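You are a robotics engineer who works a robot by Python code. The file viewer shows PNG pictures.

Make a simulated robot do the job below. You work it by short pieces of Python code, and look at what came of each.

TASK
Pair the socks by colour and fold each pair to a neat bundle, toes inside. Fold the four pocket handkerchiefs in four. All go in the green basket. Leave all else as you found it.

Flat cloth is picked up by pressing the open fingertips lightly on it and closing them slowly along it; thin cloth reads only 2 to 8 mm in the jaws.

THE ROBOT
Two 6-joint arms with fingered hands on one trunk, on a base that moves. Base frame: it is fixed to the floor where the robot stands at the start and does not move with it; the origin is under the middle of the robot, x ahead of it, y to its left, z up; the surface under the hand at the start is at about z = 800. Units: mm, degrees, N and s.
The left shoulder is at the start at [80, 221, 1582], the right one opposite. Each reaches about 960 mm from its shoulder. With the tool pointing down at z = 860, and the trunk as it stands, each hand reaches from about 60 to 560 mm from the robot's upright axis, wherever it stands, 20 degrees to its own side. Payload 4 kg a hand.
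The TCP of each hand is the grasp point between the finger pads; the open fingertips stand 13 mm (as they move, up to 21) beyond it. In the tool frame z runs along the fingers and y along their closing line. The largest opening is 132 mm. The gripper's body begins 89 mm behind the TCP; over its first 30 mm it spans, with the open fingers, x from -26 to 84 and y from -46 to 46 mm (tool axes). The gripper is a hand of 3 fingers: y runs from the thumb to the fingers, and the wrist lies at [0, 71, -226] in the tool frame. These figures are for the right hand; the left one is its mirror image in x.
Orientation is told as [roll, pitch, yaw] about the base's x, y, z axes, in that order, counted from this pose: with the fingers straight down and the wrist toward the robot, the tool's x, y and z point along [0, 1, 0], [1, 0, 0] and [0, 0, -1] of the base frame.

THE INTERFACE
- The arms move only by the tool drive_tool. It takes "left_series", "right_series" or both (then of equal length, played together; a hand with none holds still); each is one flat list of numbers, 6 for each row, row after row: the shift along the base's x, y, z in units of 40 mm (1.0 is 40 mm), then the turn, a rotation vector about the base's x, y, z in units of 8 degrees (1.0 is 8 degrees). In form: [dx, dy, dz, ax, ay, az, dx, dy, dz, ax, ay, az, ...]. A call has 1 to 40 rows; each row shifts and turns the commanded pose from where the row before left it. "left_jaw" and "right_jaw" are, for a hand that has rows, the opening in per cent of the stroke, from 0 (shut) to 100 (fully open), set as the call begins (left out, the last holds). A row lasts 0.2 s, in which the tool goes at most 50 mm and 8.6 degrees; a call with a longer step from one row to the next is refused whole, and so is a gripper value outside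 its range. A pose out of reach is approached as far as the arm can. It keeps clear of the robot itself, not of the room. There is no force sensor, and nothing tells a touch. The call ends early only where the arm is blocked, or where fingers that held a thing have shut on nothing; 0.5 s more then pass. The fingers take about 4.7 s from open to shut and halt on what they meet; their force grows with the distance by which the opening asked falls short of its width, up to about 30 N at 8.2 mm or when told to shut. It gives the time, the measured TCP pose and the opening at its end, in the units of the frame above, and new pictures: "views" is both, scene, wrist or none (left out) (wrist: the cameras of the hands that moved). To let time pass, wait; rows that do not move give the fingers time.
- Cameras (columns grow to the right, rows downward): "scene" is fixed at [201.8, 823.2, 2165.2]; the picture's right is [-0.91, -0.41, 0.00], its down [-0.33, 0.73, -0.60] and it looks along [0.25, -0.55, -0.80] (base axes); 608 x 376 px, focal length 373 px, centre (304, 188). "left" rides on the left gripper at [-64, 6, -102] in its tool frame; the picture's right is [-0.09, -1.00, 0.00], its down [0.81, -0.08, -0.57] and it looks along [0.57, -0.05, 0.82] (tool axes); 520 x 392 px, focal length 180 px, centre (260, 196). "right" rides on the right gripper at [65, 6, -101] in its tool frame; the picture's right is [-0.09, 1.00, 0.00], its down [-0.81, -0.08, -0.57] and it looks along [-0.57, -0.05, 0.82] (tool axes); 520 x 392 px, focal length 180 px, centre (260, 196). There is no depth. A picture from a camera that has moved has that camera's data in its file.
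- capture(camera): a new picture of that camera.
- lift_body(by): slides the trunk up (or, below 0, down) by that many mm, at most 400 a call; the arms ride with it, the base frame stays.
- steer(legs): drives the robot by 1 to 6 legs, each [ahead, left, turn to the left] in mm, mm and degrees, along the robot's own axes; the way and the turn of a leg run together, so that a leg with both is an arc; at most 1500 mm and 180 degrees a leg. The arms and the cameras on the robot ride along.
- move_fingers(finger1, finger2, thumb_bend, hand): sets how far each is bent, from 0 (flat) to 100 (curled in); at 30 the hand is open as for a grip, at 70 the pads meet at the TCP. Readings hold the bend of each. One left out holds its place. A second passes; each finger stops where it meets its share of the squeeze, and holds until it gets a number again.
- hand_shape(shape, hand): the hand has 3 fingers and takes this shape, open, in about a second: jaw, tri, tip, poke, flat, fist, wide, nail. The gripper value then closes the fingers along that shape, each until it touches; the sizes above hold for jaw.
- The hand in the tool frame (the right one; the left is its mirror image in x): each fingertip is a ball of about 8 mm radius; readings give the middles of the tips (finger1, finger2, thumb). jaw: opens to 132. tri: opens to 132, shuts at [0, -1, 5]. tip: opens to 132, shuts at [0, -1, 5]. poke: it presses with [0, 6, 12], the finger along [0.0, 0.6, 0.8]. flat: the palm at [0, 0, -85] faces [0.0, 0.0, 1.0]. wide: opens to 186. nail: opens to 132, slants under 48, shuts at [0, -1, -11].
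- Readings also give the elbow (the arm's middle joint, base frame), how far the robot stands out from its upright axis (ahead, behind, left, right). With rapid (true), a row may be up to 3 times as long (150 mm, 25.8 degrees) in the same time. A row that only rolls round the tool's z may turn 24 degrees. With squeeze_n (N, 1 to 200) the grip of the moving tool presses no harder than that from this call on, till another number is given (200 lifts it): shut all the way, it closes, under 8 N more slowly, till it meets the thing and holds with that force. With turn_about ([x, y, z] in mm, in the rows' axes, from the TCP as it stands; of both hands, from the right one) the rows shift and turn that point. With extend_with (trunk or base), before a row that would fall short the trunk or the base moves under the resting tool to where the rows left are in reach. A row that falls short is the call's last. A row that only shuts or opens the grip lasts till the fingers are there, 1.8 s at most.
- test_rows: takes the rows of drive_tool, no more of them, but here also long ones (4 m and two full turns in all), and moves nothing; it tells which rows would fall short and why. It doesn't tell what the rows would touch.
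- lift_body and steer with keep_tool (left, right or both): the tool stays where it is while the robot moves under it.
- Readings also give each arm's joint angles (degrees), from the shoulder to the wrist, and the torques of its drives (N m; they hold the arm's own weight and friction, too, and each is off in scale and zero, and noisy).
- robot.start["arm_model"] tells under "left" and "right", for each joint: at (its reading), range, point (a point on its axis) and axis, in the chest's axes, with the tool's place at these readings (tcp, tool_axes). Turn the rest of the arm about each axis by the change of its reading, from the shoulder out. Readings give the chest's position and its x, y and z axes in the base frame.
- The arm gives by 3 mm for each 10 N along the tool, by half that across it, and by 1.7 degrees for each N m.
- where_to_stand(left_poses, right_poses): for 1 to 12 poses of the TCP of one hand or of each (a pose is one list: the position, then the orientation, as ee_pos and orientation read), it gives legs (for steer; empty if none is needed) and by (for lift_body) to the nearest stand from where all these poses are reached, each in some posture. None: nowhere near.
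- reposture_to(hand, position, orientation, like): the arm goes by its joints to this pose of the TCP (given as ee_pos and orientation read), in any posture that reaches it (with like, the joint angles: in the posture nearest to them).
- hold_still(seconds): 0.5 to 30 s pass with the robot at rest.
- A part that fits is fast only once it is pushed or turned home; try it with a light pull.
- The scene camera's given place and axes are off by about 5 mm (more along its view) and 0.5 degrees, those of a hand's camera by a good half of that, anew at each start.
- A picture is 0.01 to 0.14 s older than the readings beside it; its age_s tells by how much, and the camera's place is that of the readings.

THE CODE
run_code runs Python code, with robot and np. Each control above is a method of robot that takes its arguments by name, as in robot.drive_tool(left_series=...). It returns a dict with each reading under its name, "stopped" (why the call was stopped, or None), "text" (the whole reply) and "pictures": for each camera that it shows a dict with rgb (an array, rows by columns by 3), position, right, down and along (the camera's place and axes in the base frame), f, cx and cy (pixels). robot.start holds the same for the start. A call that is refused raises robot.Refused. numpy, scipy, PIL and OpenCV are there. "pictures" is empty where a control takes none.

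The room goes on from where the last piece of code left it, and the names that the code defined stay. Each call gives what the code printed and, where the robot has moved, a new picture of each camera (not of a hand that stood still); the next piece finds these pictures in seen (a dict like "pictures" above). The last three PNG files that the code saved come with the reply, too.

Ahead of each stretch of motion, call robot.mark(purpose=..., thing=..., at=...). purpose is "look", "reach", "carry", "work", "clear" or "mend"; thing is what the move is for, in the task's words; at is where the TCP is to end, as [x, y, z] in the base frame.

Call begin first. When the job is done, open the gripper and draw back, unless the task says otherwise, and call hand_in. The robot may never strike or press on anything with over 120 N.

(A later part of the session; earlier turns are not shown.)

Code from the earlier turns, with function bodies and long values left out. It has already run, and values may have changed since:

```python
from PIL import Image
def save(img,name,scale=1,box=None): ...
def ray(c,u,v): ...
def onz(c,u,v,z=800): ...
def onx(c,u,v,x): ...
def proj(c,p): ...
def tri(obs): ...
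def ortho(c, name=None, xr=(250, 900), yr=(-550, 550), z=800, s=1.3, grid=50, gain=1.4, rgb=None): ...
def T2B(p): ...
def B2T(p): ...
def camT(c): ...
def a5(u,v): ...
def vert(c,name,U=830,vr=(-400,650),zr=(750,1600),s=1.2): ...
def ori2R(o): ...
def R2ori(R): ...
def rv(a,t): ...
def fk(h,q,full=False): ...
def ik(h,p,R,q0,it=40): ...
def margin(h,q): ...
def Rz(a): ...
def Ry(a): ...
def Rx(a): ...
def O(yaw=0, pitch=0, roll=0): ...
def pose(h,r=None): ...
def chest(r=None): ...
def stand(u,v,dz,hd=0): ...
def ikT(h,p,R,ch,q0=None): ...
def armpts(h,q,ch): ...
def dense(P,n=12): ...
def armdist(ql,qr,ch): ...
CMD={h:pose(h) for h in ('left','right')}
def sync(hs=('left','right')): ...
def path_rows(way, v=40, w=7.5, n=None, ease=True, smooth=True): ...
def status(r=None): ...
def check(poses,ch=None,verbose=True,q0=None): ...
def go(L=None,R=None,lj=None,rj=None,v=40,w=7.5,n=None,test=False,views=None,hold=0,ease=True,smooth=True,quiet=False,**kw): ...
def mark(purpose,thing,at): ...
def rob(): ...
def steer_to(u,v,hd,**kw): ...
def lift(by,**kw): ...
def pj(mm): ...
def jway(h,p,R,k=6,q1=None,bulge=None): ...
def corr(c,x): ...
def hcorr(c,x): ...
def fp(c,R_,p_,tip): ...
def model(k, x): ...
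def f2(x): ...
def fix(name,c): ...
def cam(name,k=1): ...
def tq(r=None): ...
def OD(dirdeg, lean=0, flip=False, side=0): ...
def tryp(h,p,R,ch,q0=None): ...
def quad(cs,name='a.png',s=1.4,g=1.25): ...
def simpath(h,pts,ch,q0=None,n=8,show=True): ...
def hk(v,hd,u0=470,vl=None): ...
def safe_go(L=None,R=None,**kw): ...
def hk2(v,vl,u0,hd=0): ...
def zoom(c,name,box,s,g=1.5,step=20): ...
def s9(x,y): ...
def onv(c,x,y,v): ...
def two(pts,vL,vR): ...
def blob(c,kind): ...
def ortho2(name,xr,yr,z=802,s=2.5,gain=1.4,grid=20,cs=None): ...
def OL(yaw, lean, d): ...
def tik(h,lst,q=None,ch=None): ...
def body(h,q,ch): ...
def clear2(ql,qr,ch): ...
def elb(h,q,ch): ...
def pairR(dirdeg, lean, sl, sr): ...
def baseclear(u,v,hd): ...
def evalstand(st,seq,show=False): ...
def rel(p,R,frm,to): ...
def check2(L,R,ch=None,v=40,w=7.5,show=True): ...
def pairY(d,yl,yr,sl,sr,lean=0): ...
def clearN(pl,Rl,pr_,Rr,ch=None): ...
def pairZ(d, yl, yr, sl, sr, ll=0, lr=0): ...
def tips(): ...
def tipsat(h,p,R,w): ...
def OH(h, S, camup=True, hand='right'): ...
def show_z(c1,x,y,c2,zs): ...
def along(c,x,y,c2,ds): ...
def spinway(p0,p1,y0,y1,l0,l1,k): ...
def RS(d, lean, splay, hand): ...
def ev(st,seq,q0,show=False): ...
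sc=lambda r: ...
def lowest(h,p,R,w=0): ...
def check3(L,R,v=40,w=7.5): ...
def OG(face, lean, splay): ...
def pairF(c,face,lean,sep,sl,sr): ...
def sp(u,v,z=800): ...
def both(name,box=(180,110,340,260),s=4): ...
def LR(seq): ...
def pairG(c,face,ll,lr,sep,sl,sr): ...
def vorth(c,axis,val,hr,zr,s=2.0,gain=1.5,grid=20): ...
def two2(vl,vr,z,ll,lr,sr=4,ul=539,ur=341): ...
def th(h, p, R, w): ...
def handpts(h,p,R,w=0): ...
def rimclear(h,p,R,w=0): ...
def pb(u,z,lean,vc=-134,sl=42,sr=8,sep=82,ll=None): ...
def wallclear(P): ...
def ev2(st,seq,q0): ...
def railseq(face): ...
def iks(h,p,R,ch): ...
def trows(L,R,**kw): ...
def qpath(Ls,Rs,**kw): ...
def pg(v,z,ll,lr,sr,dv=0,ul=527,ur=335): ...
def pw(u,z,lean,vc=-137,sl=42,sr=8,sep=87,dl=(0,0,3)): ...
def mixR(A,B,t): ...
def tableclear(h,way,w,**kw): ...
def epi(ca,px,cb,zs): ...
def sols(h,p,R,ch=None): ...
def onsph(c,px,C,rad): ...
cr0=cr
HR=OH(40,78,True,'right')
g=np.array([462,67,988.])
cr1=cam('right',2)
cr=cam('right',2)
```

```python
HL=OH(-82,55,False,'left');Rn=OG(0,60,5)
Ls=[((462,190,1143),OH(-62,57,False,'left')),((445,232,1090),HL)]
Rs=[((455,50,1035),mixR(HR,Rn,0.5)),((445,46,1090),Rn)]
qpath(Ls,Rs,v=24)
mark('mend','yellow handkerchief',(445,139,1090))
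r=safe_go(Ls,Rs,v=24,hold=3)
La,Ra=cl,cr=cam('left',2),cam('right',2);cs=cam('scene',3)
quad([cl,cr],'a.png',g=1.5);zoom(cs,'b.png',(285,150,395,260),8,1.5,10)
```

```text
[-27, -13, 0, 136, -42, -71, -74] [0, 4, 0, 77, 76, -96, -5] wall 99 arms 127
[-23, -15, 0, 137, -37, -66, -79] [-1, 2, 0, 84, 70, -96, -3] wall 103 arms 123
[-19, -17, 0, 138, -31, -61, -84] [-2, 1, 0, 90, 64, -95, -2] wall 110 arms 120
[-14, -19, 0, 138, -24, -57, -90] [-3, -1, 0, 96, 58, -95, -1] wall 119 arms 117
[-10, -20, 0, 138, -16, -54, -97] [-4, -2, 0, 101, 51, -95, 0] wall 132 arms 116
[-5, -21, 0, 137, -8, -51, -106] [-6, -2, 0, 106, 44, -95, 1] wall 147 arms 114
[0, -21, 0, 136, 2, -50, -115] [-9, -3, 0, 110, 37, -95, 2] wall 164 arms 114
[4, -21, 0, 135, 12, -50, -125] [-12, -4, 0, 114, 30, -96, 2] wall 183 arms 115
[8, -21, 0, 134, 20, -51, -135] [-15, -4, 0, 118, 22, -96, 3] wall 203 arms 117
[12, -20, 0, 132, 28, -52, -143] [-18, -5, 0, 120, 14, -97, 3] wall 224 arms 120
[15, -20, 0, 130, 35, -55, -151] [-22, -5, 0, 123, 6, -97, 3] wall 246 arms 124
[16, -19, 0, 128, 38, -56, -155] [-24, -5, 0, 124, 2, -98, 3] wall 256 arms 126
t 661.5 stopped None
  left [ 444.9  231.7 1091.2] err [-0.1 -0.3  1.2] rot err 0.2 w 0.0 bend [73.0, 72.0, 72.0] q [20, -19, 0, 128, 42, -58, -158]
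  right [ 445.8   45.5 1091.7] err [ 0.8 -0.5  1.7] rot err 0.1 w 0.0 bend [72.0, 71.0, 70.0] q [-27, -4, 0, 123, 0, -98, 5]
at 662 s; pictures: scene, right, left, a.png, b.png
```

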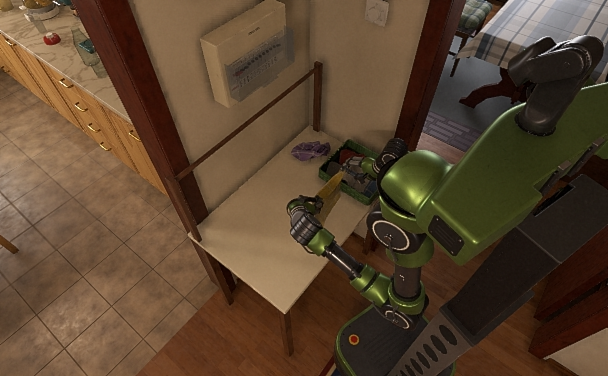

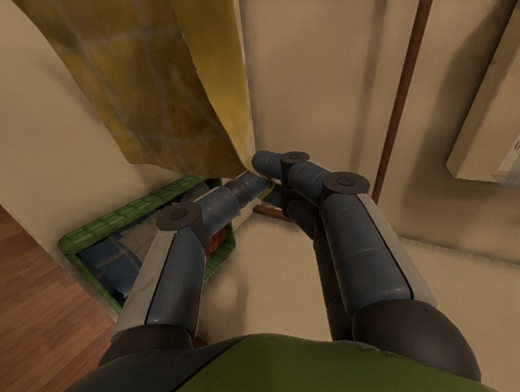

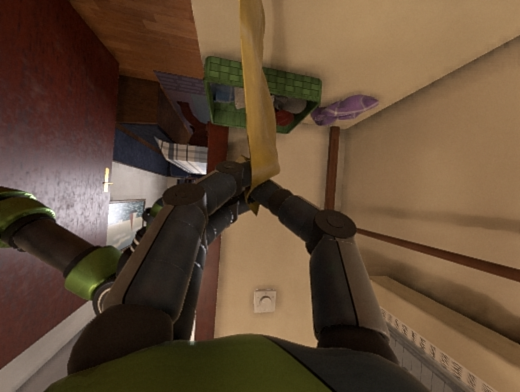

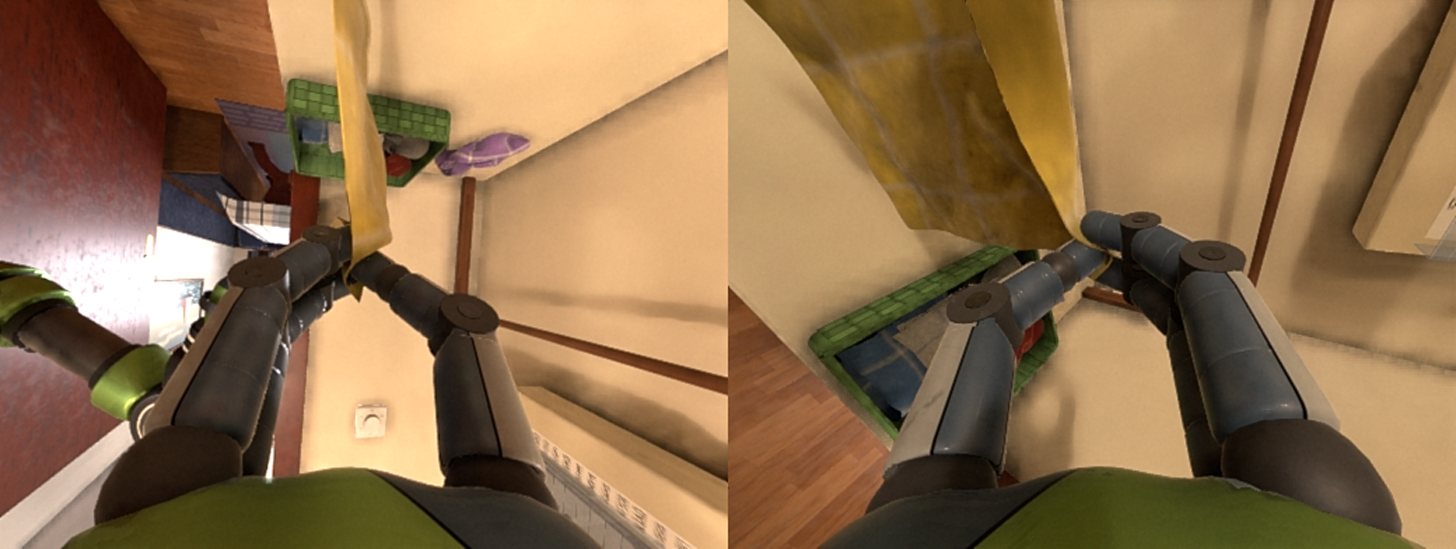

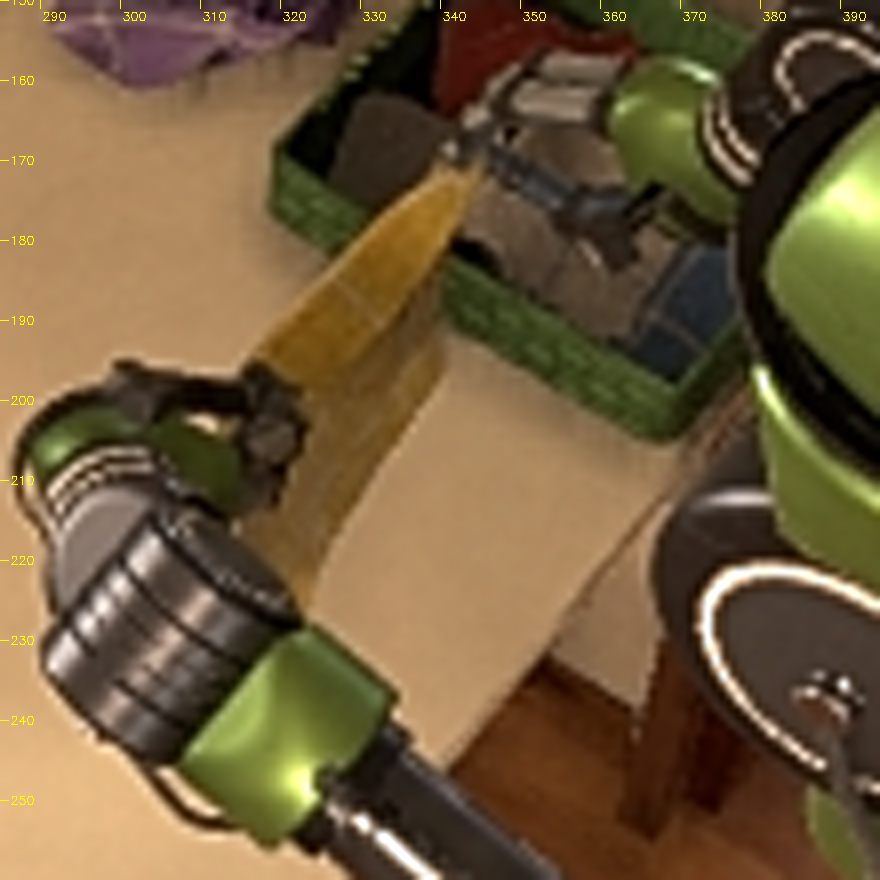

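```python
def yp(u,z,hd,S,lean,vl=243,vr=45): return (((u,vl,z),OH(hd,S,False,'left')),((u,vr,z),OG(0,lean,0)))
out=[yp(370,1075,-70,52,56,238),yp(305,1045,-60,48,52),yp(300,990,-56,48,50)]
over=[yp(340,968,-56,48,50),yp(410,925,-56,48,48),yp(485,872,-55,48,44),yp(541,834,-54,48,40)]
L,R=LR(out+over);qpath(L,R,v=34);print(trows(L,R,v=34),tableclear('left',L,0),tableclear('right',R,0))
for z in(855,865,875): print(z,onz(cr,126,162,z).round(),onz(cs,340,196,z).round())
```

```text
[15, -23, 0, 131, 34, -53, -152] [-25, -7, 0, 126, 1, -99, 4] wall 263 arms 123
[11, -31, 0, 135, 26, -46, -144] [-27, -11, 0, 129, -1, -100, 7] wall 276 arms 117
[4, -39, 0, 138, 11, -38, -130] [-30, -16, 0, 132, -3, -101, 10] wall 290 arms 112
[-9, -46, 0, 140, -17, -34, -100] [-31, -21, 0, 135, -3, -100, 12] wall 301 arms 111
[-28, -49, 0, 139, -44, -44, -66] [-32, -25, 0, 135, -3, -98, 13] wall 308 arms 109
[-35, -48, 0, 133, -53, -49, -53] [-32, -26, 0, 131, -2, -94, 14] wall 308 arms 107
[-37, -47, 0, 128, -57, -50, -46] [-32, -25, 0, 126, -2, -91, 13] wall 306 arms 106
[-22, -42, 0, 124, -50, -38, -59] [-30, -20, 0, 120, -2, -90, 12] wall 293 arms 106
[-14, -38, 0, 120, -44, -32, -68] [-29, -15, 0, 114, -2, -89, 10] wall 284 arms 106
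[-9, -34, 0, 115, -38, -28, -76] [-28, -11, 0, 107, -1, -88, 9] wall 277 arms 106
[-5, -29, 0, 109, -33, -25, -81] [-27, -6, 0, 100, -1, -87, 9] wall 273 arms 106
[-2, -25, 0, 104, -31, -23, -84] [-26, -1, 0, 93, -1, -85, 8] wall 272 arms 106
[0, -20, 0, 97, -30, -21, -86] [-26, 4, 0, 84, 0, -83, 7] wall 272 arms 106
[1, -16, 0, 90, -31, -18, -85] [-25, 10, 0, 74, 0, -81, 7] wall 272 arms 106
[3, -11, 0, 83, -33, -16, -83] [-25, 17, 0, 62, 0, -78, 6] wall 272 arms 106
[3, -8, 0, 79, -36, -14, -81] [-24, 21, 0, 55, 0, -75, 6] wall 271 arms 106
left hand would fall short: row 2, 3, 4, 5, 6, 7, 15, 16 (row 2: the arm would meet the robot's body; short by 33.0 mm and 5.0 degrees; another posture of the arm reaches the last pose; with extend_with the robot looks for a place from which the rows are in reach) 11 15
855 [466.  29. 855.] [472.  12. 855.]
865 [462.  31. 865.] [469.  19. 865.]
875 [459.  34. 875.] [465.  25. 875.]
at 662 s; pictures: scene
```

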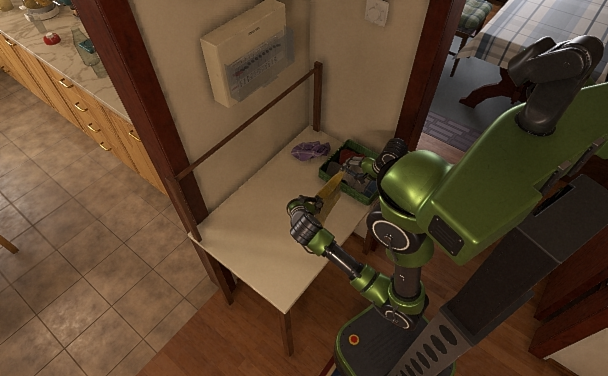

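```python
for hd,S in[(-60,35),(-55,30),(-65,30),(-45,35)]:
    low=[yp(445,1015,-70,46,55,238),yp(445,940,hd,S+5,50)]
    over=[yp(490,878,hd,S+2,44),yp(541,832,hd,S,40)]
    L,R=LR(low+over);print(hd,S,trows(L,R,v=30),tableclear('left',L,0),[q.round().astype(int).tolist() for q in sols('left',*L[-1])])
```

```text
-60 35 every row is in reach 11 [[2, -5, 0, 82, -21, -27, -106]]
-55 30 every row is in reach 11 [[-2, -4, 0, 83, -32, -37, -95]]
-65 30 every row is in reach 11 [[2, -4, 0, 82, -16, -31, -117]]
-45 35 every row is in reach 11 [[-5, -6, 0, 82, -44, -39, -73]]
at 662 s; pictures: scene
```

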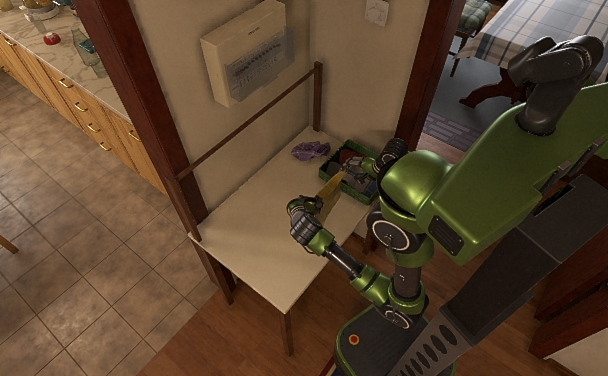

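```python
st0=rob();mark('mend','yellow handkerchief',(305,144,940))
steer_to(st0[0]-140,st0[1],st0[2])
du=CMD['right'][0][0]-445;dv=CMD['right'][0][1]-46;print(du,dv)
def yp2(u,z,hd,S,lean,vl=243,vr=45): return (((u+du,vl+dv,z),OH(hd,S,False,'left')),((u+du,vr+dv,z),OG(0,lean,0)))
L,R=LR([yp2(445,1015,-72,47,55,238),yp2(445,945,-65,40,50,241)])
r=safe_go(L,R,v=32,hold=1)
La,Ra=cl,cr=cam('left',2),cam('right',2);cs=cam('scene',3)
quad([cl,cr],'a.png',g=1.5);zoom(cs,'b.png',(300,190,410,300),8,1.5,10)
```

```text
robot [-194.5  224.2  -18.1]
t 664.6 stopped None
  left [ 305.7  232.6 1090.7] err [0. 0. 0.] rot err 0.0 w 0.0 bend [73.0, 72.0, 72.0] q [20, -19, 0, 128, 41, -58, -158]
  right [ 306.2   46.1 1090.6] err [0. 0. 0.] rot err 0.0 w 0.0 bend [72.0, 71.0, 70.0] q [-27, -4, 0, 123, 0, -98, 5]
-138.81383474670832 0.12897362270199864
t 667.6 stopped None
  left [304.6 240.3 946.2] err [-1.6 -0.9  1.2] rot err 0.5 w 0.0 bend [73.0, 72.0, 72.0] q [4, -24, 0, 114, -2, -35, -124]
  right [304.7  45.4 945.9] err [-1.5  0.2  0.9] rot err 0.3 w 0.0 bend [72.0, 71.0, 70.0] q [-29, -3, 0, 101, -2, -88, 10]
at 669 s; pictures: scene, right, left, a.png, b.png
```

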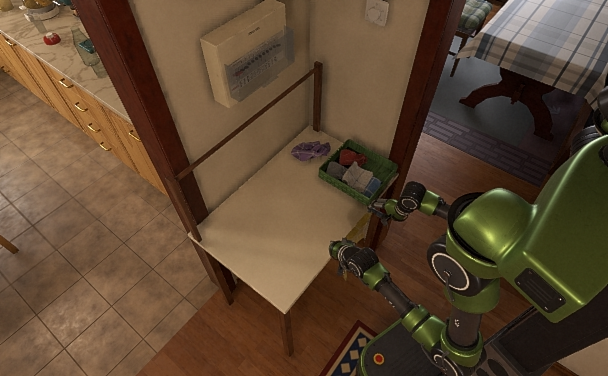

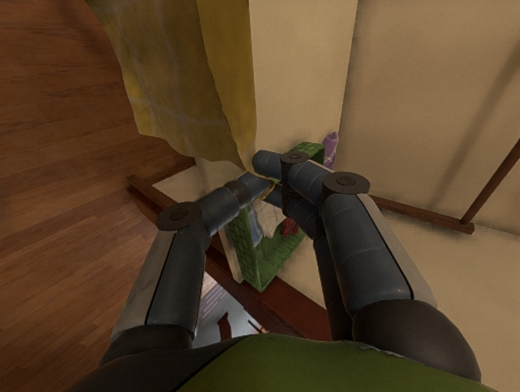

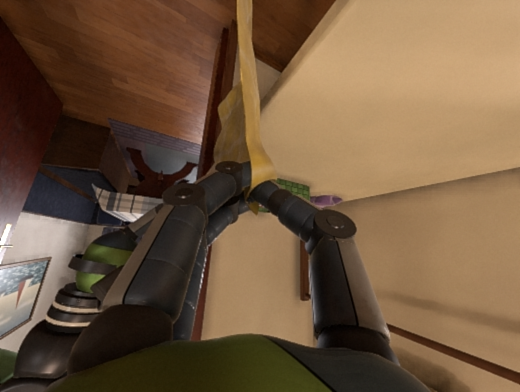

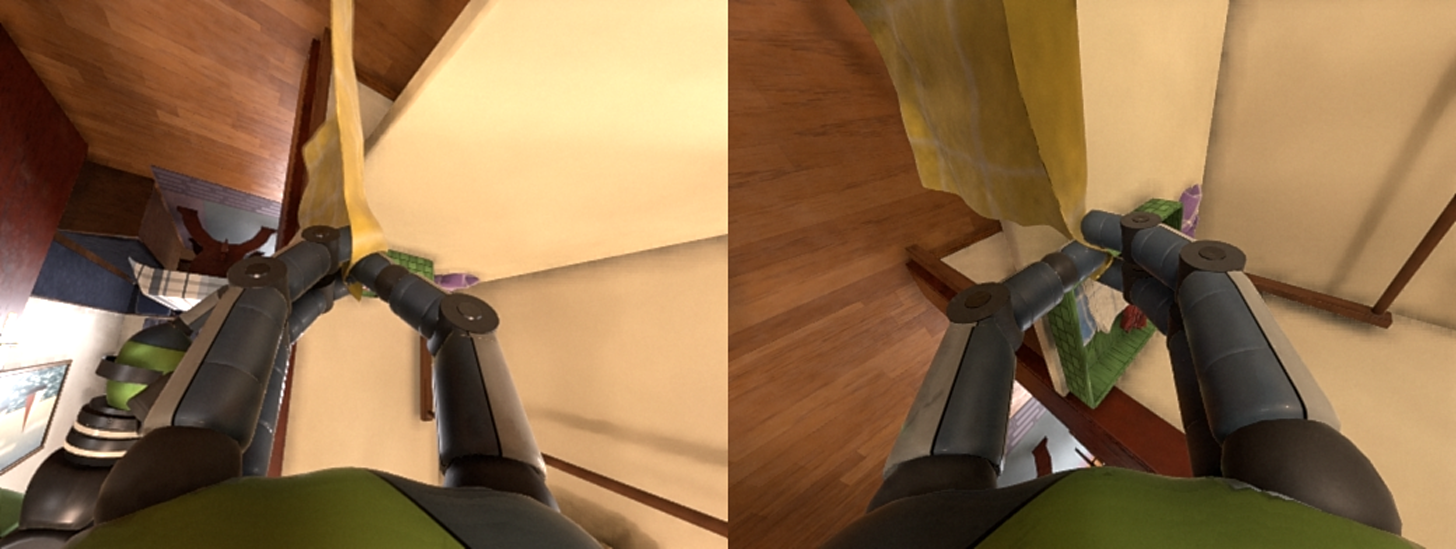

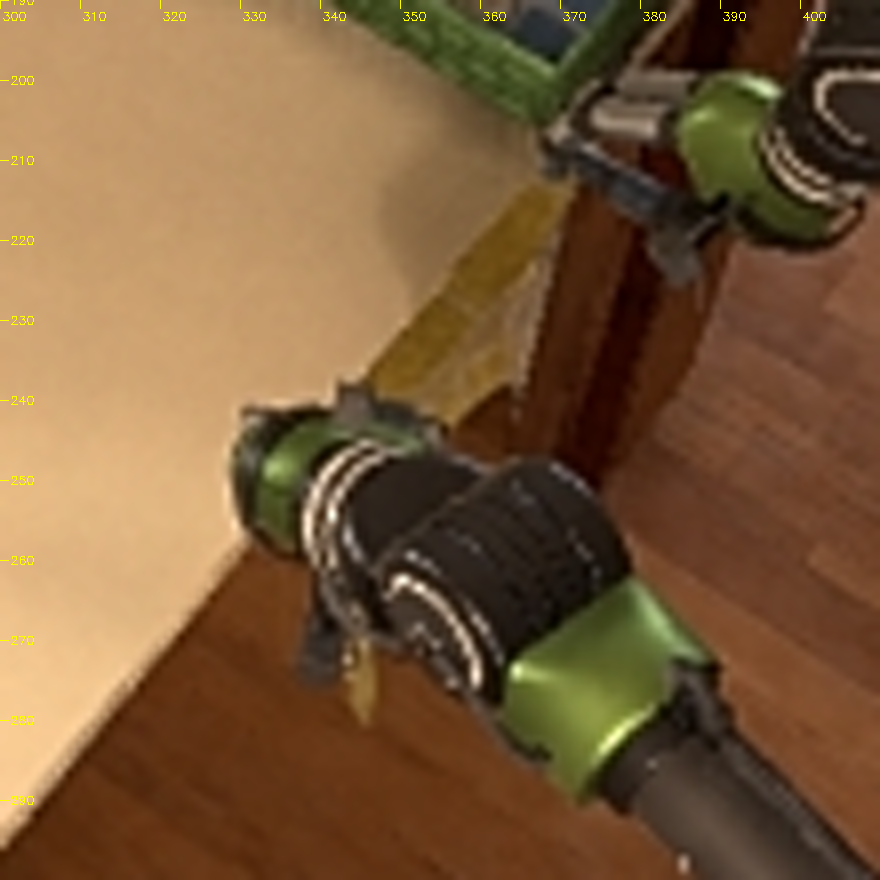

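```python
mark('mend','yellow handkerchief',(539,144,830))
steer_to(-52,222,-18)
L,R=LR([yp(492,878,-65,37,44,241),yp(539,830,-65,35,40,241)])
r=safe_go(L,R,v=28)
La,Ra=cl,cr=cam('left',2),cam('right',2);cs=cam('scene',3)
quad([cl,cr],'a.png',g=1.5);ortho2('b.png',(290,600),(-20,300),z=803,s=2,cs=(cs,cr,cl))
```

```text
robot [-50.5 221.3 -18.1]
t 670.8 stopped None
  left [446.3 239.1 946.7] err [0. 0. 0.] rot err 0.0 w 0.0 bend [73.0, 72.0, 72.0] q [4, -24, 0, 114, -2, -35, -124]
  right [446.7  44.4 946.5] err [0. 0. 0.] rot err 0.0 w 0.0 bend [72.0, 71.0, 70.0] q [-29, -3, 0, 101, -2, -88, 10]
t 672.9 stopped None
  left [539.6 240.8 830. ] err [ 0.6 -0.2  0. ] rot err 0.3 w 0.0 bend [73.0, 72.0, 72.0] q [6, -5, 0, 81, -5, -24, -126]
  right [538.9  45.5 829.9] err [-0.1  0.5 -0.1] rot err 0.3 w 0.0 bend [72.0, 71.0, 70.0] q [-26, 20, 0, 55, 0, -75, 8]
at 673 s; pictures: scene, right, left, a.png, b.png
```

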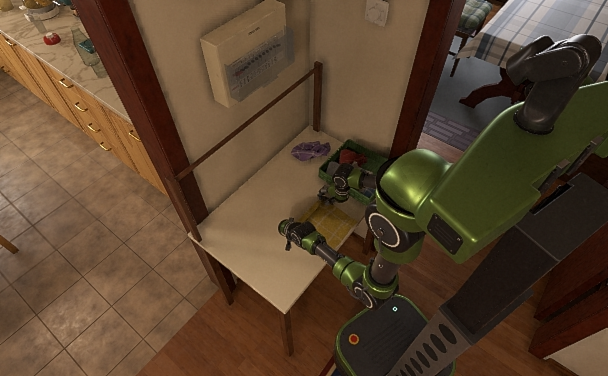

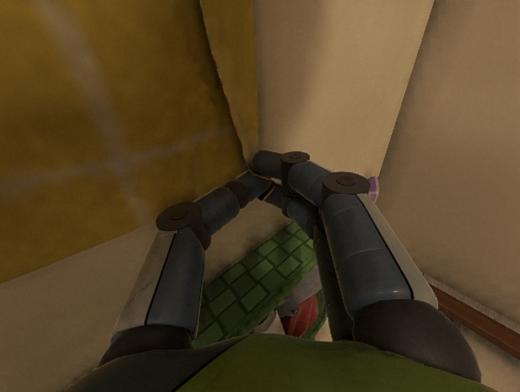

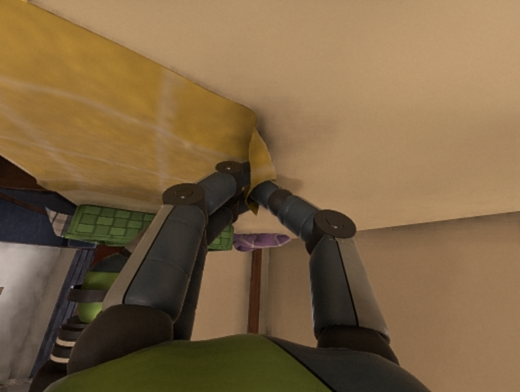

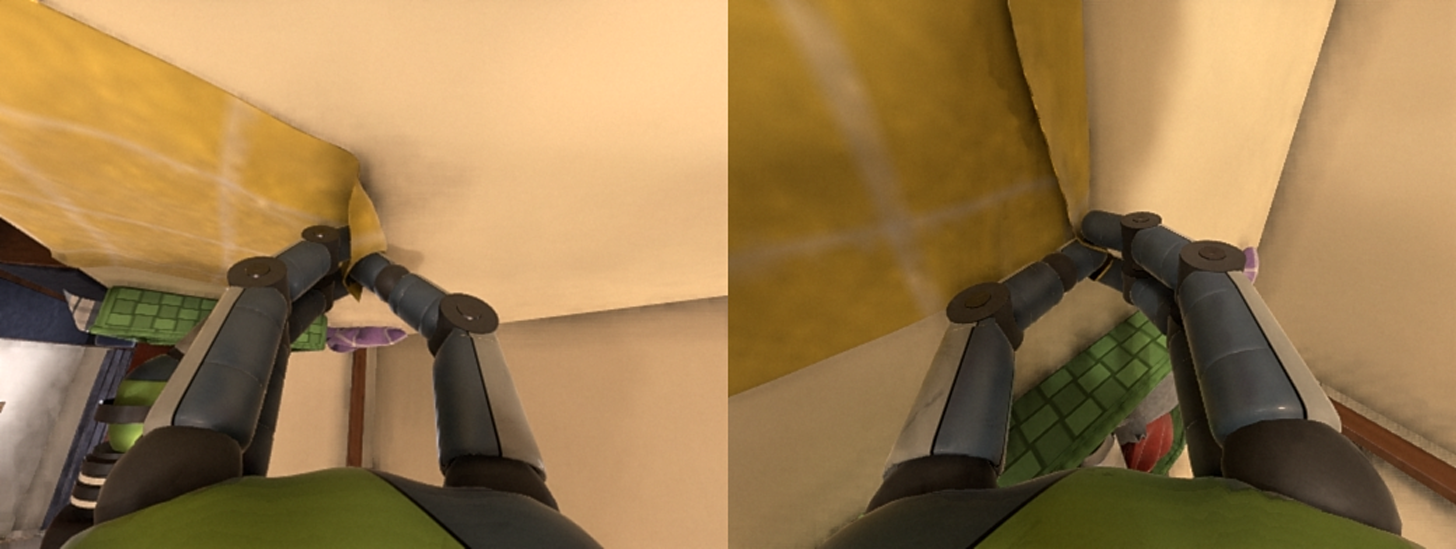

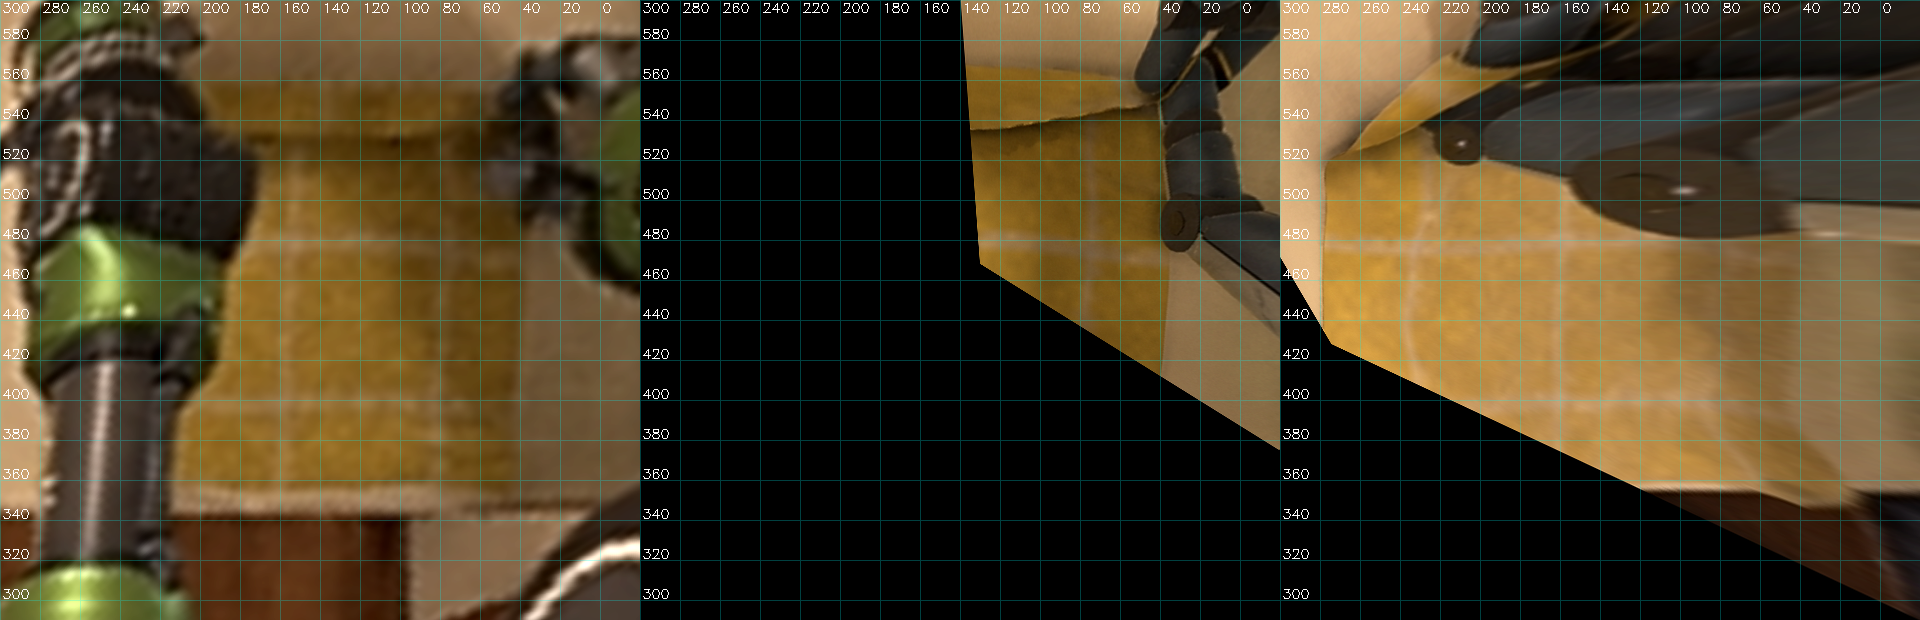

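```python
Rp=OD(0,27);w=36
tl,tr=np.array([398,256,809.]),np.array([395,68,809.])
pL=th('left',tl,Rp,w);pR=th('right',tr,Rp,w);print(pL.round(1),pR.round(1))
R1=CMD['left'][1]
Ls=[((548,245,868),R1),((520,255,895),OG(-105,18,20)),((470,258,885),OG(-50,26,8)),(pL+[4,0,25],OG(-6,27,0)),(pL+[0,0,6],Rp)]
Rs=[((550,45,865),OG(0,38,0)),((525,48,890),OG(0,34,0)),((475,58,882),OG(0,30,0)),(pR+[4,0,25],Rp),(pR+[0,0,6],Rp)]
qpath(Ls,Rs,v=36,w=8)
Ld=[(pL,Rp),(pL+[-35,0,0],Rp)];Rd=[(pR,Rp),(pR+[-31,0,0],Rp)]
Lg=[((365,260,850),OD(0,40)),((310,262,835),OD(0,65)),((298,264,790),OD(0,86)),((332,264,790),OD(0,86))]
Rg=[((365,64,850),OD(0,40)),((310,60,835),OD(0,65)),((298,58,790),OD(0,86)),((332,58,790),OD(0,86))]
print(trows(Ls+Ld+Lg,Rs+Rd+Rg,v=45,w=8.3))
```

```text
[420.6 256.  824.9] [417.6  68.  824.9]
[4, -5, 0, 85, -8, -29, -123] [-24, 20, 0, 58, 0, -79, 6] wall 270 arms 106
[4, -6, 0, 89, -10, -34, -120] [-24, 21, 0, 61, 0, -84, 6] wall 269 arms 107
[2, -6, 0, 92, -17, -41, -108] [-24, 21, 0, 63, 0, -86, 6] wall 269 arms 105
[1, -5, 0, 93, -21, -49, -100] [-24, 21, 0, 64, 1, -88, 6] wall 269 arms 102
[-1, -5, 0, 95, -23, -56, -92] [-24, 20, 0, 66, 1, -89, 6] wall 270 arms 100
[-2, -4, 0, 96, -25, -64, -86] [-24, 20, 0, 67, 1, -91, 6] wall 270 arms 98
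[-3, -4, 0, 96, -26, -71, -80] [-24, 19, 0, 68, 1, -92, 6] wall 271 arms 97
[-4, -3, 0, 96, -26, -77, -75] [-25, 19, 0, 69, 1, -93, 6] wall 271 arms 95
[-4, -2, 0, 96, -25, -83, -68] [-25, 18, 0, 70, 1, -94, 7] wall 272 arms 95
[-5, -2, 0, 96, -24, -87, -61] [-25, 17, 0, 71, 1, -95, 7] wall 273 arms 94
[-5, -3, 0, 97, -23, -91, -54] [-25, 17, 0, 72, 1, -96, 7] wall 274 arms 94
[-6, -3, 0, 97, -21, -94, -47] [-25, 16, 0, 73, 1, -97, 7] wall 276 arms 93
[-6, -3, 0, 97, -19, -98, -40] [-26, 15, 0, 74, 1, -97, 8] wall 277 arms 91
[-6, -4, 0, 98, -16, -100, -33] [-26, 14, 0, 75, 1, -98, 8] wall 279 arms 88
[-7, -4, 0, 98, -13, -103, -25] [-26, 13, 0, 76, 2, -99, 8] wall 281 arms 81
[-7, -5, 0, 98, -10, -104, -17] [-27, 12, 0, 77, 2, -99, 9] wall 283 arms 69
[-8, -6, 0, 99, -7, -105, -9] [-27, 11, 0, 79, 2, -100, 9] wall 285 arms 57
[-9, -7, 0, 99, -4, -104, 0] [-27, 10, 0, 80, 2, -100, 10] wall 288 arms 45
[-9, -8, 0, 99, -1, -103, 9] [-28, 8, 0, 80, 2, -100, 10] wall 290 arms 33
[-10, -9, 0, 98, 2, -101, 17] [-28, 7, 0, 80, 2, -99, 10] wall 292 arms 24
[-11, -9, 0, 96, 5, -98, 25] [-29, 7, 0, 78, 3, -98, 10] wall 293 arms 17
[-11, -9, 0, 93, 6, -96, 29] [-29, 7, 0, 76, 3, -95, 10] wall 294 arms 14
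every row is in reach
at 673 s; pictures: scene
```

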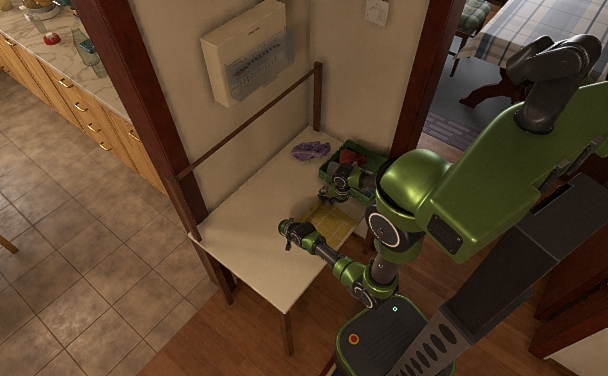

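```python
mark('mend','yellow handkerchief',(pL+pR)/2)
go(L=[(None,None)],R=[(None,None)],lj=14,rj=14,hold=1,quiet=True)
r=safe_go(Ls,Rs,lj=27,rj=27,v=36,w=8);tips()
La,Ra=cl,cr=cam('left',2),cam('right',2);cs=cam('scene',3)
ortho2('b.png',(290,600),(0,320),z=803,s=2,cs=(cs,cl,cr))
```

```text
t 679.7 stopped None
  left [422.  256.7 830.7] err [ 1.5  0.7 -0.2] rot err 0.3 w 34.6 bend [59.0, 59.0, 60.0] q [-9, -9, 0, 93, 6, -95, 26]
  right [418.1  67.4 831.1] err [ 0.6 -0.6  0.2] rot err 0.1 w 35.3 bend [59.0, 59.0, 59.0] q [-30, 8, 0, 75, 2, -95, 12]
left [[-11.8, 25.7, 5.1], [12.0, 25.8, 5.1], [0.3, -27.2, 4.0]] [[447.2, 244.7, 837.8], [447.4, 268.5, 837.9], [399.6, 257.1, 814.8]]
right [[11.7, 26.6, 4.9], [-11.5, 25.0, 5.0], [-0.1, -27.3, 3.6]] [[444.0, 79.2, 838.9], [442.7, 56.0, 838.0], [395.5, 67.4, 815.5]]
at 680 s; pictures: scene, right, left, b.png
```

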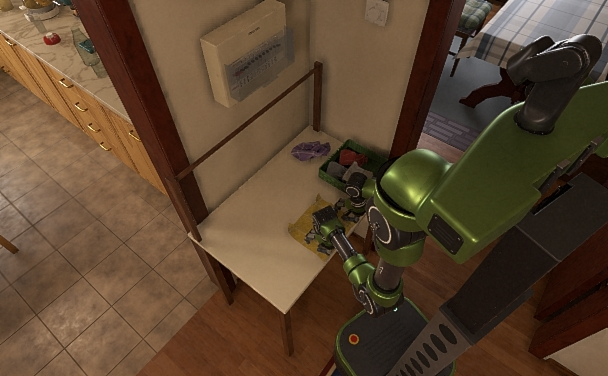

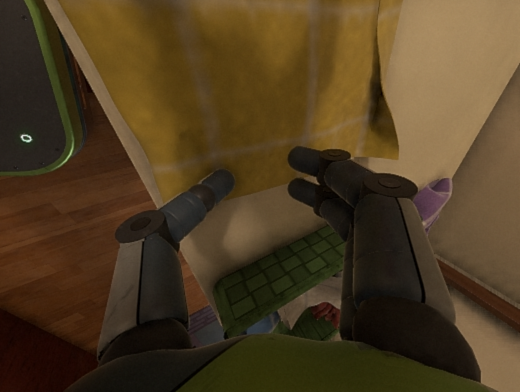

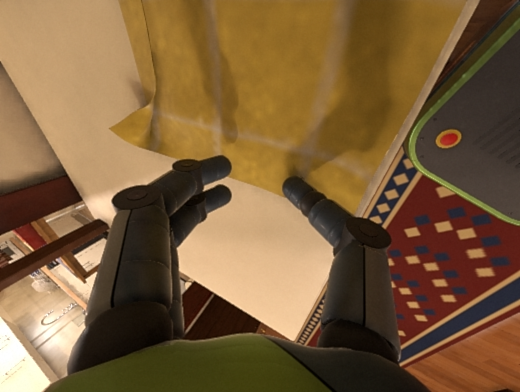

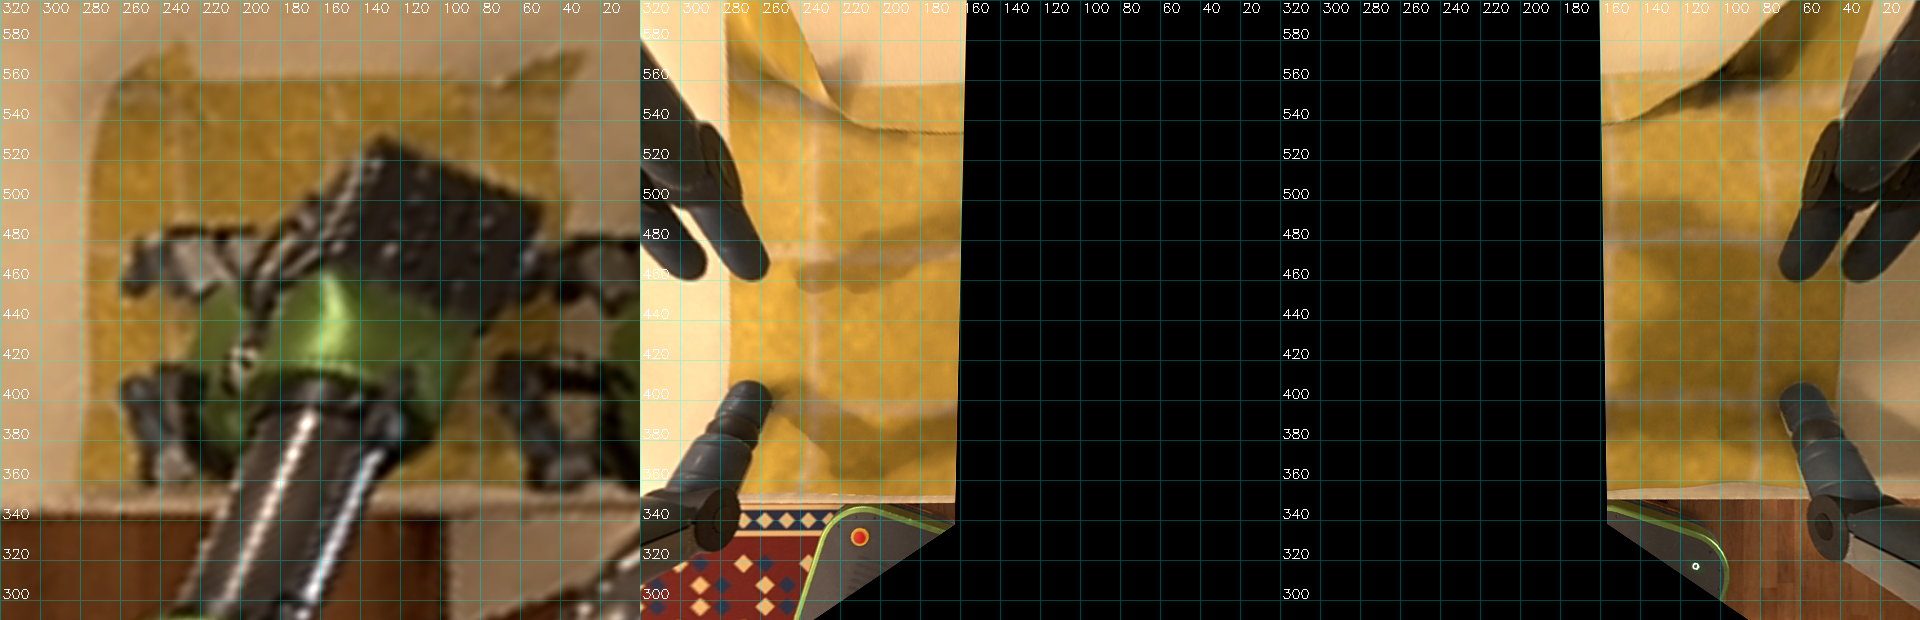

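```python
pL=CMD['left'][0]+[0,0,-6];pR=CMD['right'][0]+[0,0,-6.5]
safe_go([(pL,Rp)],[(pR,Rp)],n=2,quiet=True)
r=safe_go([(pL+[-33,0,0],Rp)],[(pR+[-34,0,0],Rp)],n=5,quiet=True)
Lg=[((380,258,850),OD(0,34)),((315,262,845),OD(0,58)),((285,264,815),OD(0,78)),((292,264,792),OD(0,86))]
Rg=[((377,66,850),OD(0,34)),((315,60,845),OD(0,58)),((285,57,815),OD(0,78)),((292,57,792),OD(0,86))]
print(tableclear('left',Lg,44),tableclear('right',Rg,44))
mark('reach','yellow handkerchief',(292,160,792))
r=safe_go(Lg,Rg,v=30,lj=34,rj=34)
La,Ra=cl,cr=cam('left',2),cam('right',2);cs=cam('scene',3)
both('a.png',(170,60,350,240),4);ortho2('b.png',(290,600),(0,320),z=803,s=2,cs=(cs,))
```

```text
13 13
t 685.9 stopped None
  left [293.3 265.1 791.1] err [ 1.3  1.1 -0.9] rot err 0.4 w 44.8 bend [56.0, 56.0, 57.0] q [-83, -18, 0, 63, -51, -66, 132]
  right [293.1  56.5 792.1] err [ 1.1 -0.5  0.1] rot err 0.2 w 45.2 bend [56.0, 56.0, 56.0] q [-53, -18, 0, 64, -79, -26, 103]
at 686 s; pictures: scene, right, left, a.png, b.png
```

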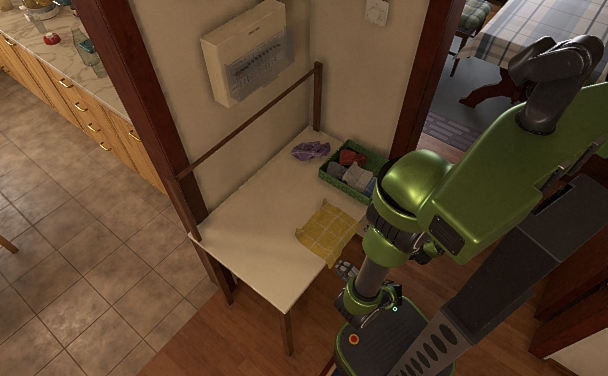

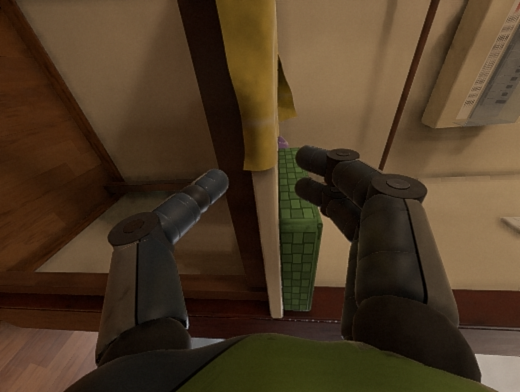

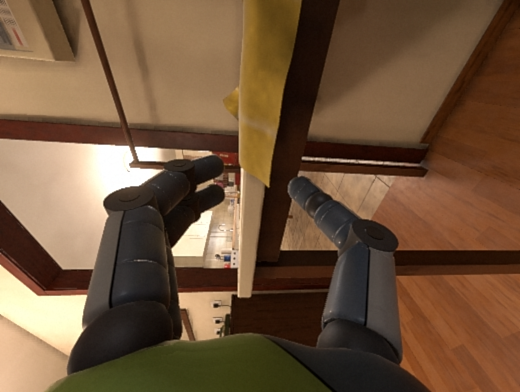

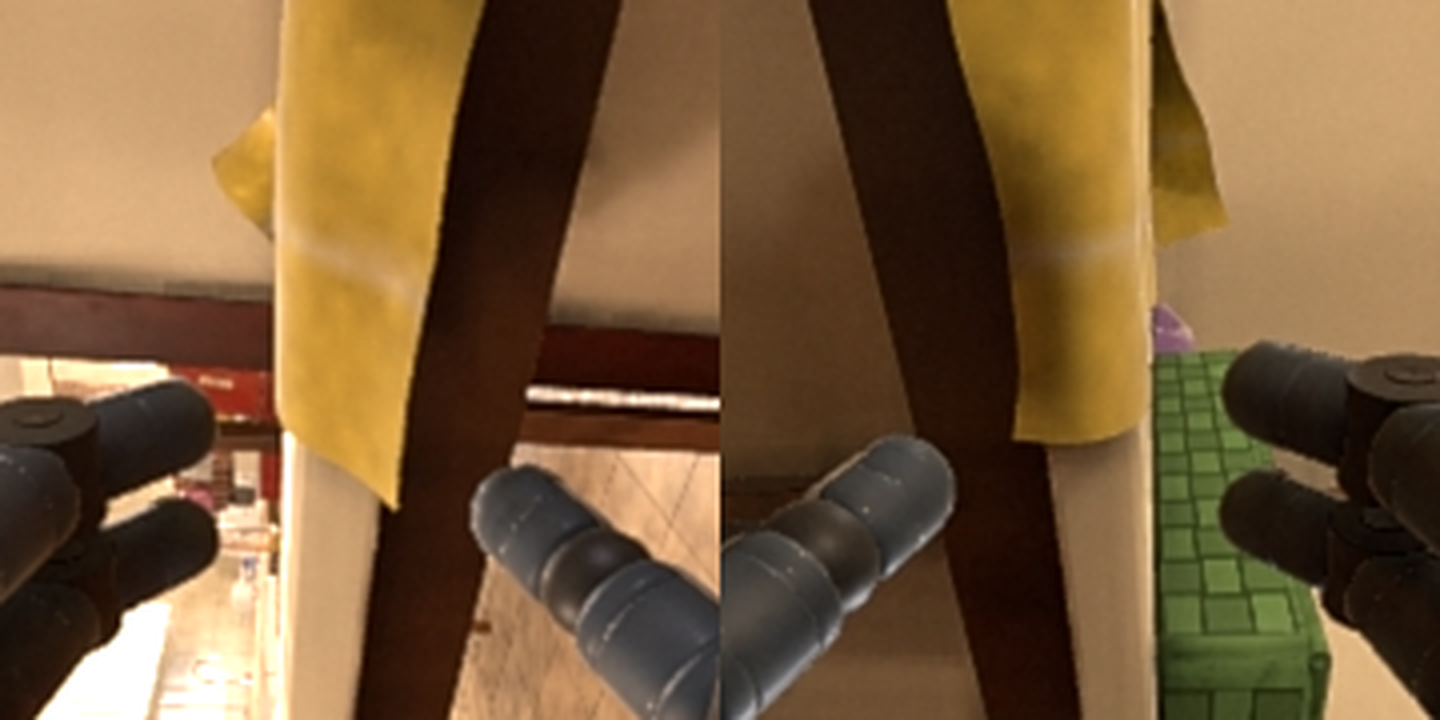

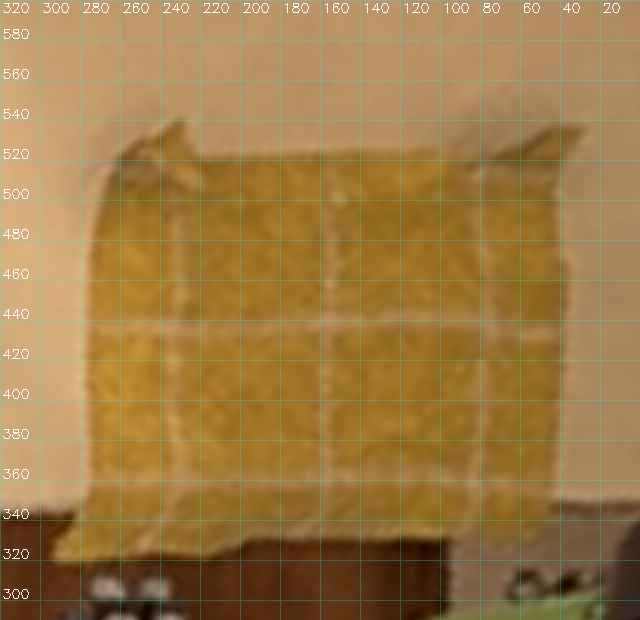

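```python
pxl=proj(cs,np.array([320,293.5,803.]))[0];print(tri([(cl,269.5,187.5),(cs,*pxl)]))
for u in(325,332,339): print(u,onx(cl,269.5,187.5,u).round(),onx(cl,275.5,137,u).round(),onx(cr,243.5,170,u).round(),onx(cr,243,125,u).round())
print('at table edge',onx(cl,241,165,349).round(),onx(cr,276,165,349).round())
pxr=proj(cs,np.array([331,52,803.]))[0];print(tri([(cr,243.5,170),(cs,*pxr)]))
```

```text
(array([325.29315508, 283.84327992, 775.05255601]), [np.float64(1.7856125072954292), np.float64(1.7856125072955051)])
325 [325. 286. 774.] [325. 240. 775.] [325.  49. 775.] [325.  85. 780.]
332 [332. 290. 773.] [332. 242. 774.] [332.  46. 773.] [332.  83. 779.]
339 [339. 294. 771.] [339. 244. 773.] [339.  42. 772.] [339.  82. 777.]
at table edge [349. 276. 801.] [349.  41. 802.]
(array([338.97562725,  38.54826786, 773.0592985 ]), [np.float64(3.62402659896458), np.float64(3.624026598964546)])
at 686 s; pictures: none, as the robot has not moved
```

```python
eL=np.array([1.0,1.0,-0.5]);eR=np.array([0.8,-0.5,0.]);Rg_=OD(0,86);w=45
pl=[(318,265,759),(338,265,759),(338,265,768),(333,264.5,778),(331,264,792)]
pr=[(320,57,758),(346,57,757),(346,57,765),(335,57,772),(331,57,792)]
Ls=[(th('left',p,Rg_,w)-eL,Rg_) for p in pl];Rs=[(th('right',p,Rg_,w)-eR,Rg_) for p in pr]
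print(tableclear('left',Ls,w,v=5),tableclear('right',Rs,w,v=5))
mark('reach','yellow handkerchief',(329,160,811))
safe_go(Ls[:2],Rs[:2],v=20,quiet=True)
r=safe_go(Ls[2:],Rs[2:],v=9)
cl1,cr1=cam('left'),cam('right')
Image.fromarray(np.clip(np.concatenate([c['rgb'][60:260,150:370] for c in(cl1,cr1)],1)*1.5,0,255).astype(np.uint8)).resize((1320,600),Image.LANCZOS).save('a.png')
```

```text
3 -2
t 689.4 stopped None
  left [329.1 264.1 823.7] err [ 0.8  1.1 -0.8] rot err 0.2 w 44.8 bend [56.0, 56.0, 57.0] q [-68, -22, 0, 74, -55, -62, 119]
  right [329.7  57.  824.2] err [ 1.2 -0.5  0.2] rot err 0.1 w 45.2 bend [56.0, 56.0, 56.0] q [-46, -19, 0, 72, -63, -23, 81]
at 690 s; pictures: scene, right, left, a.png
```

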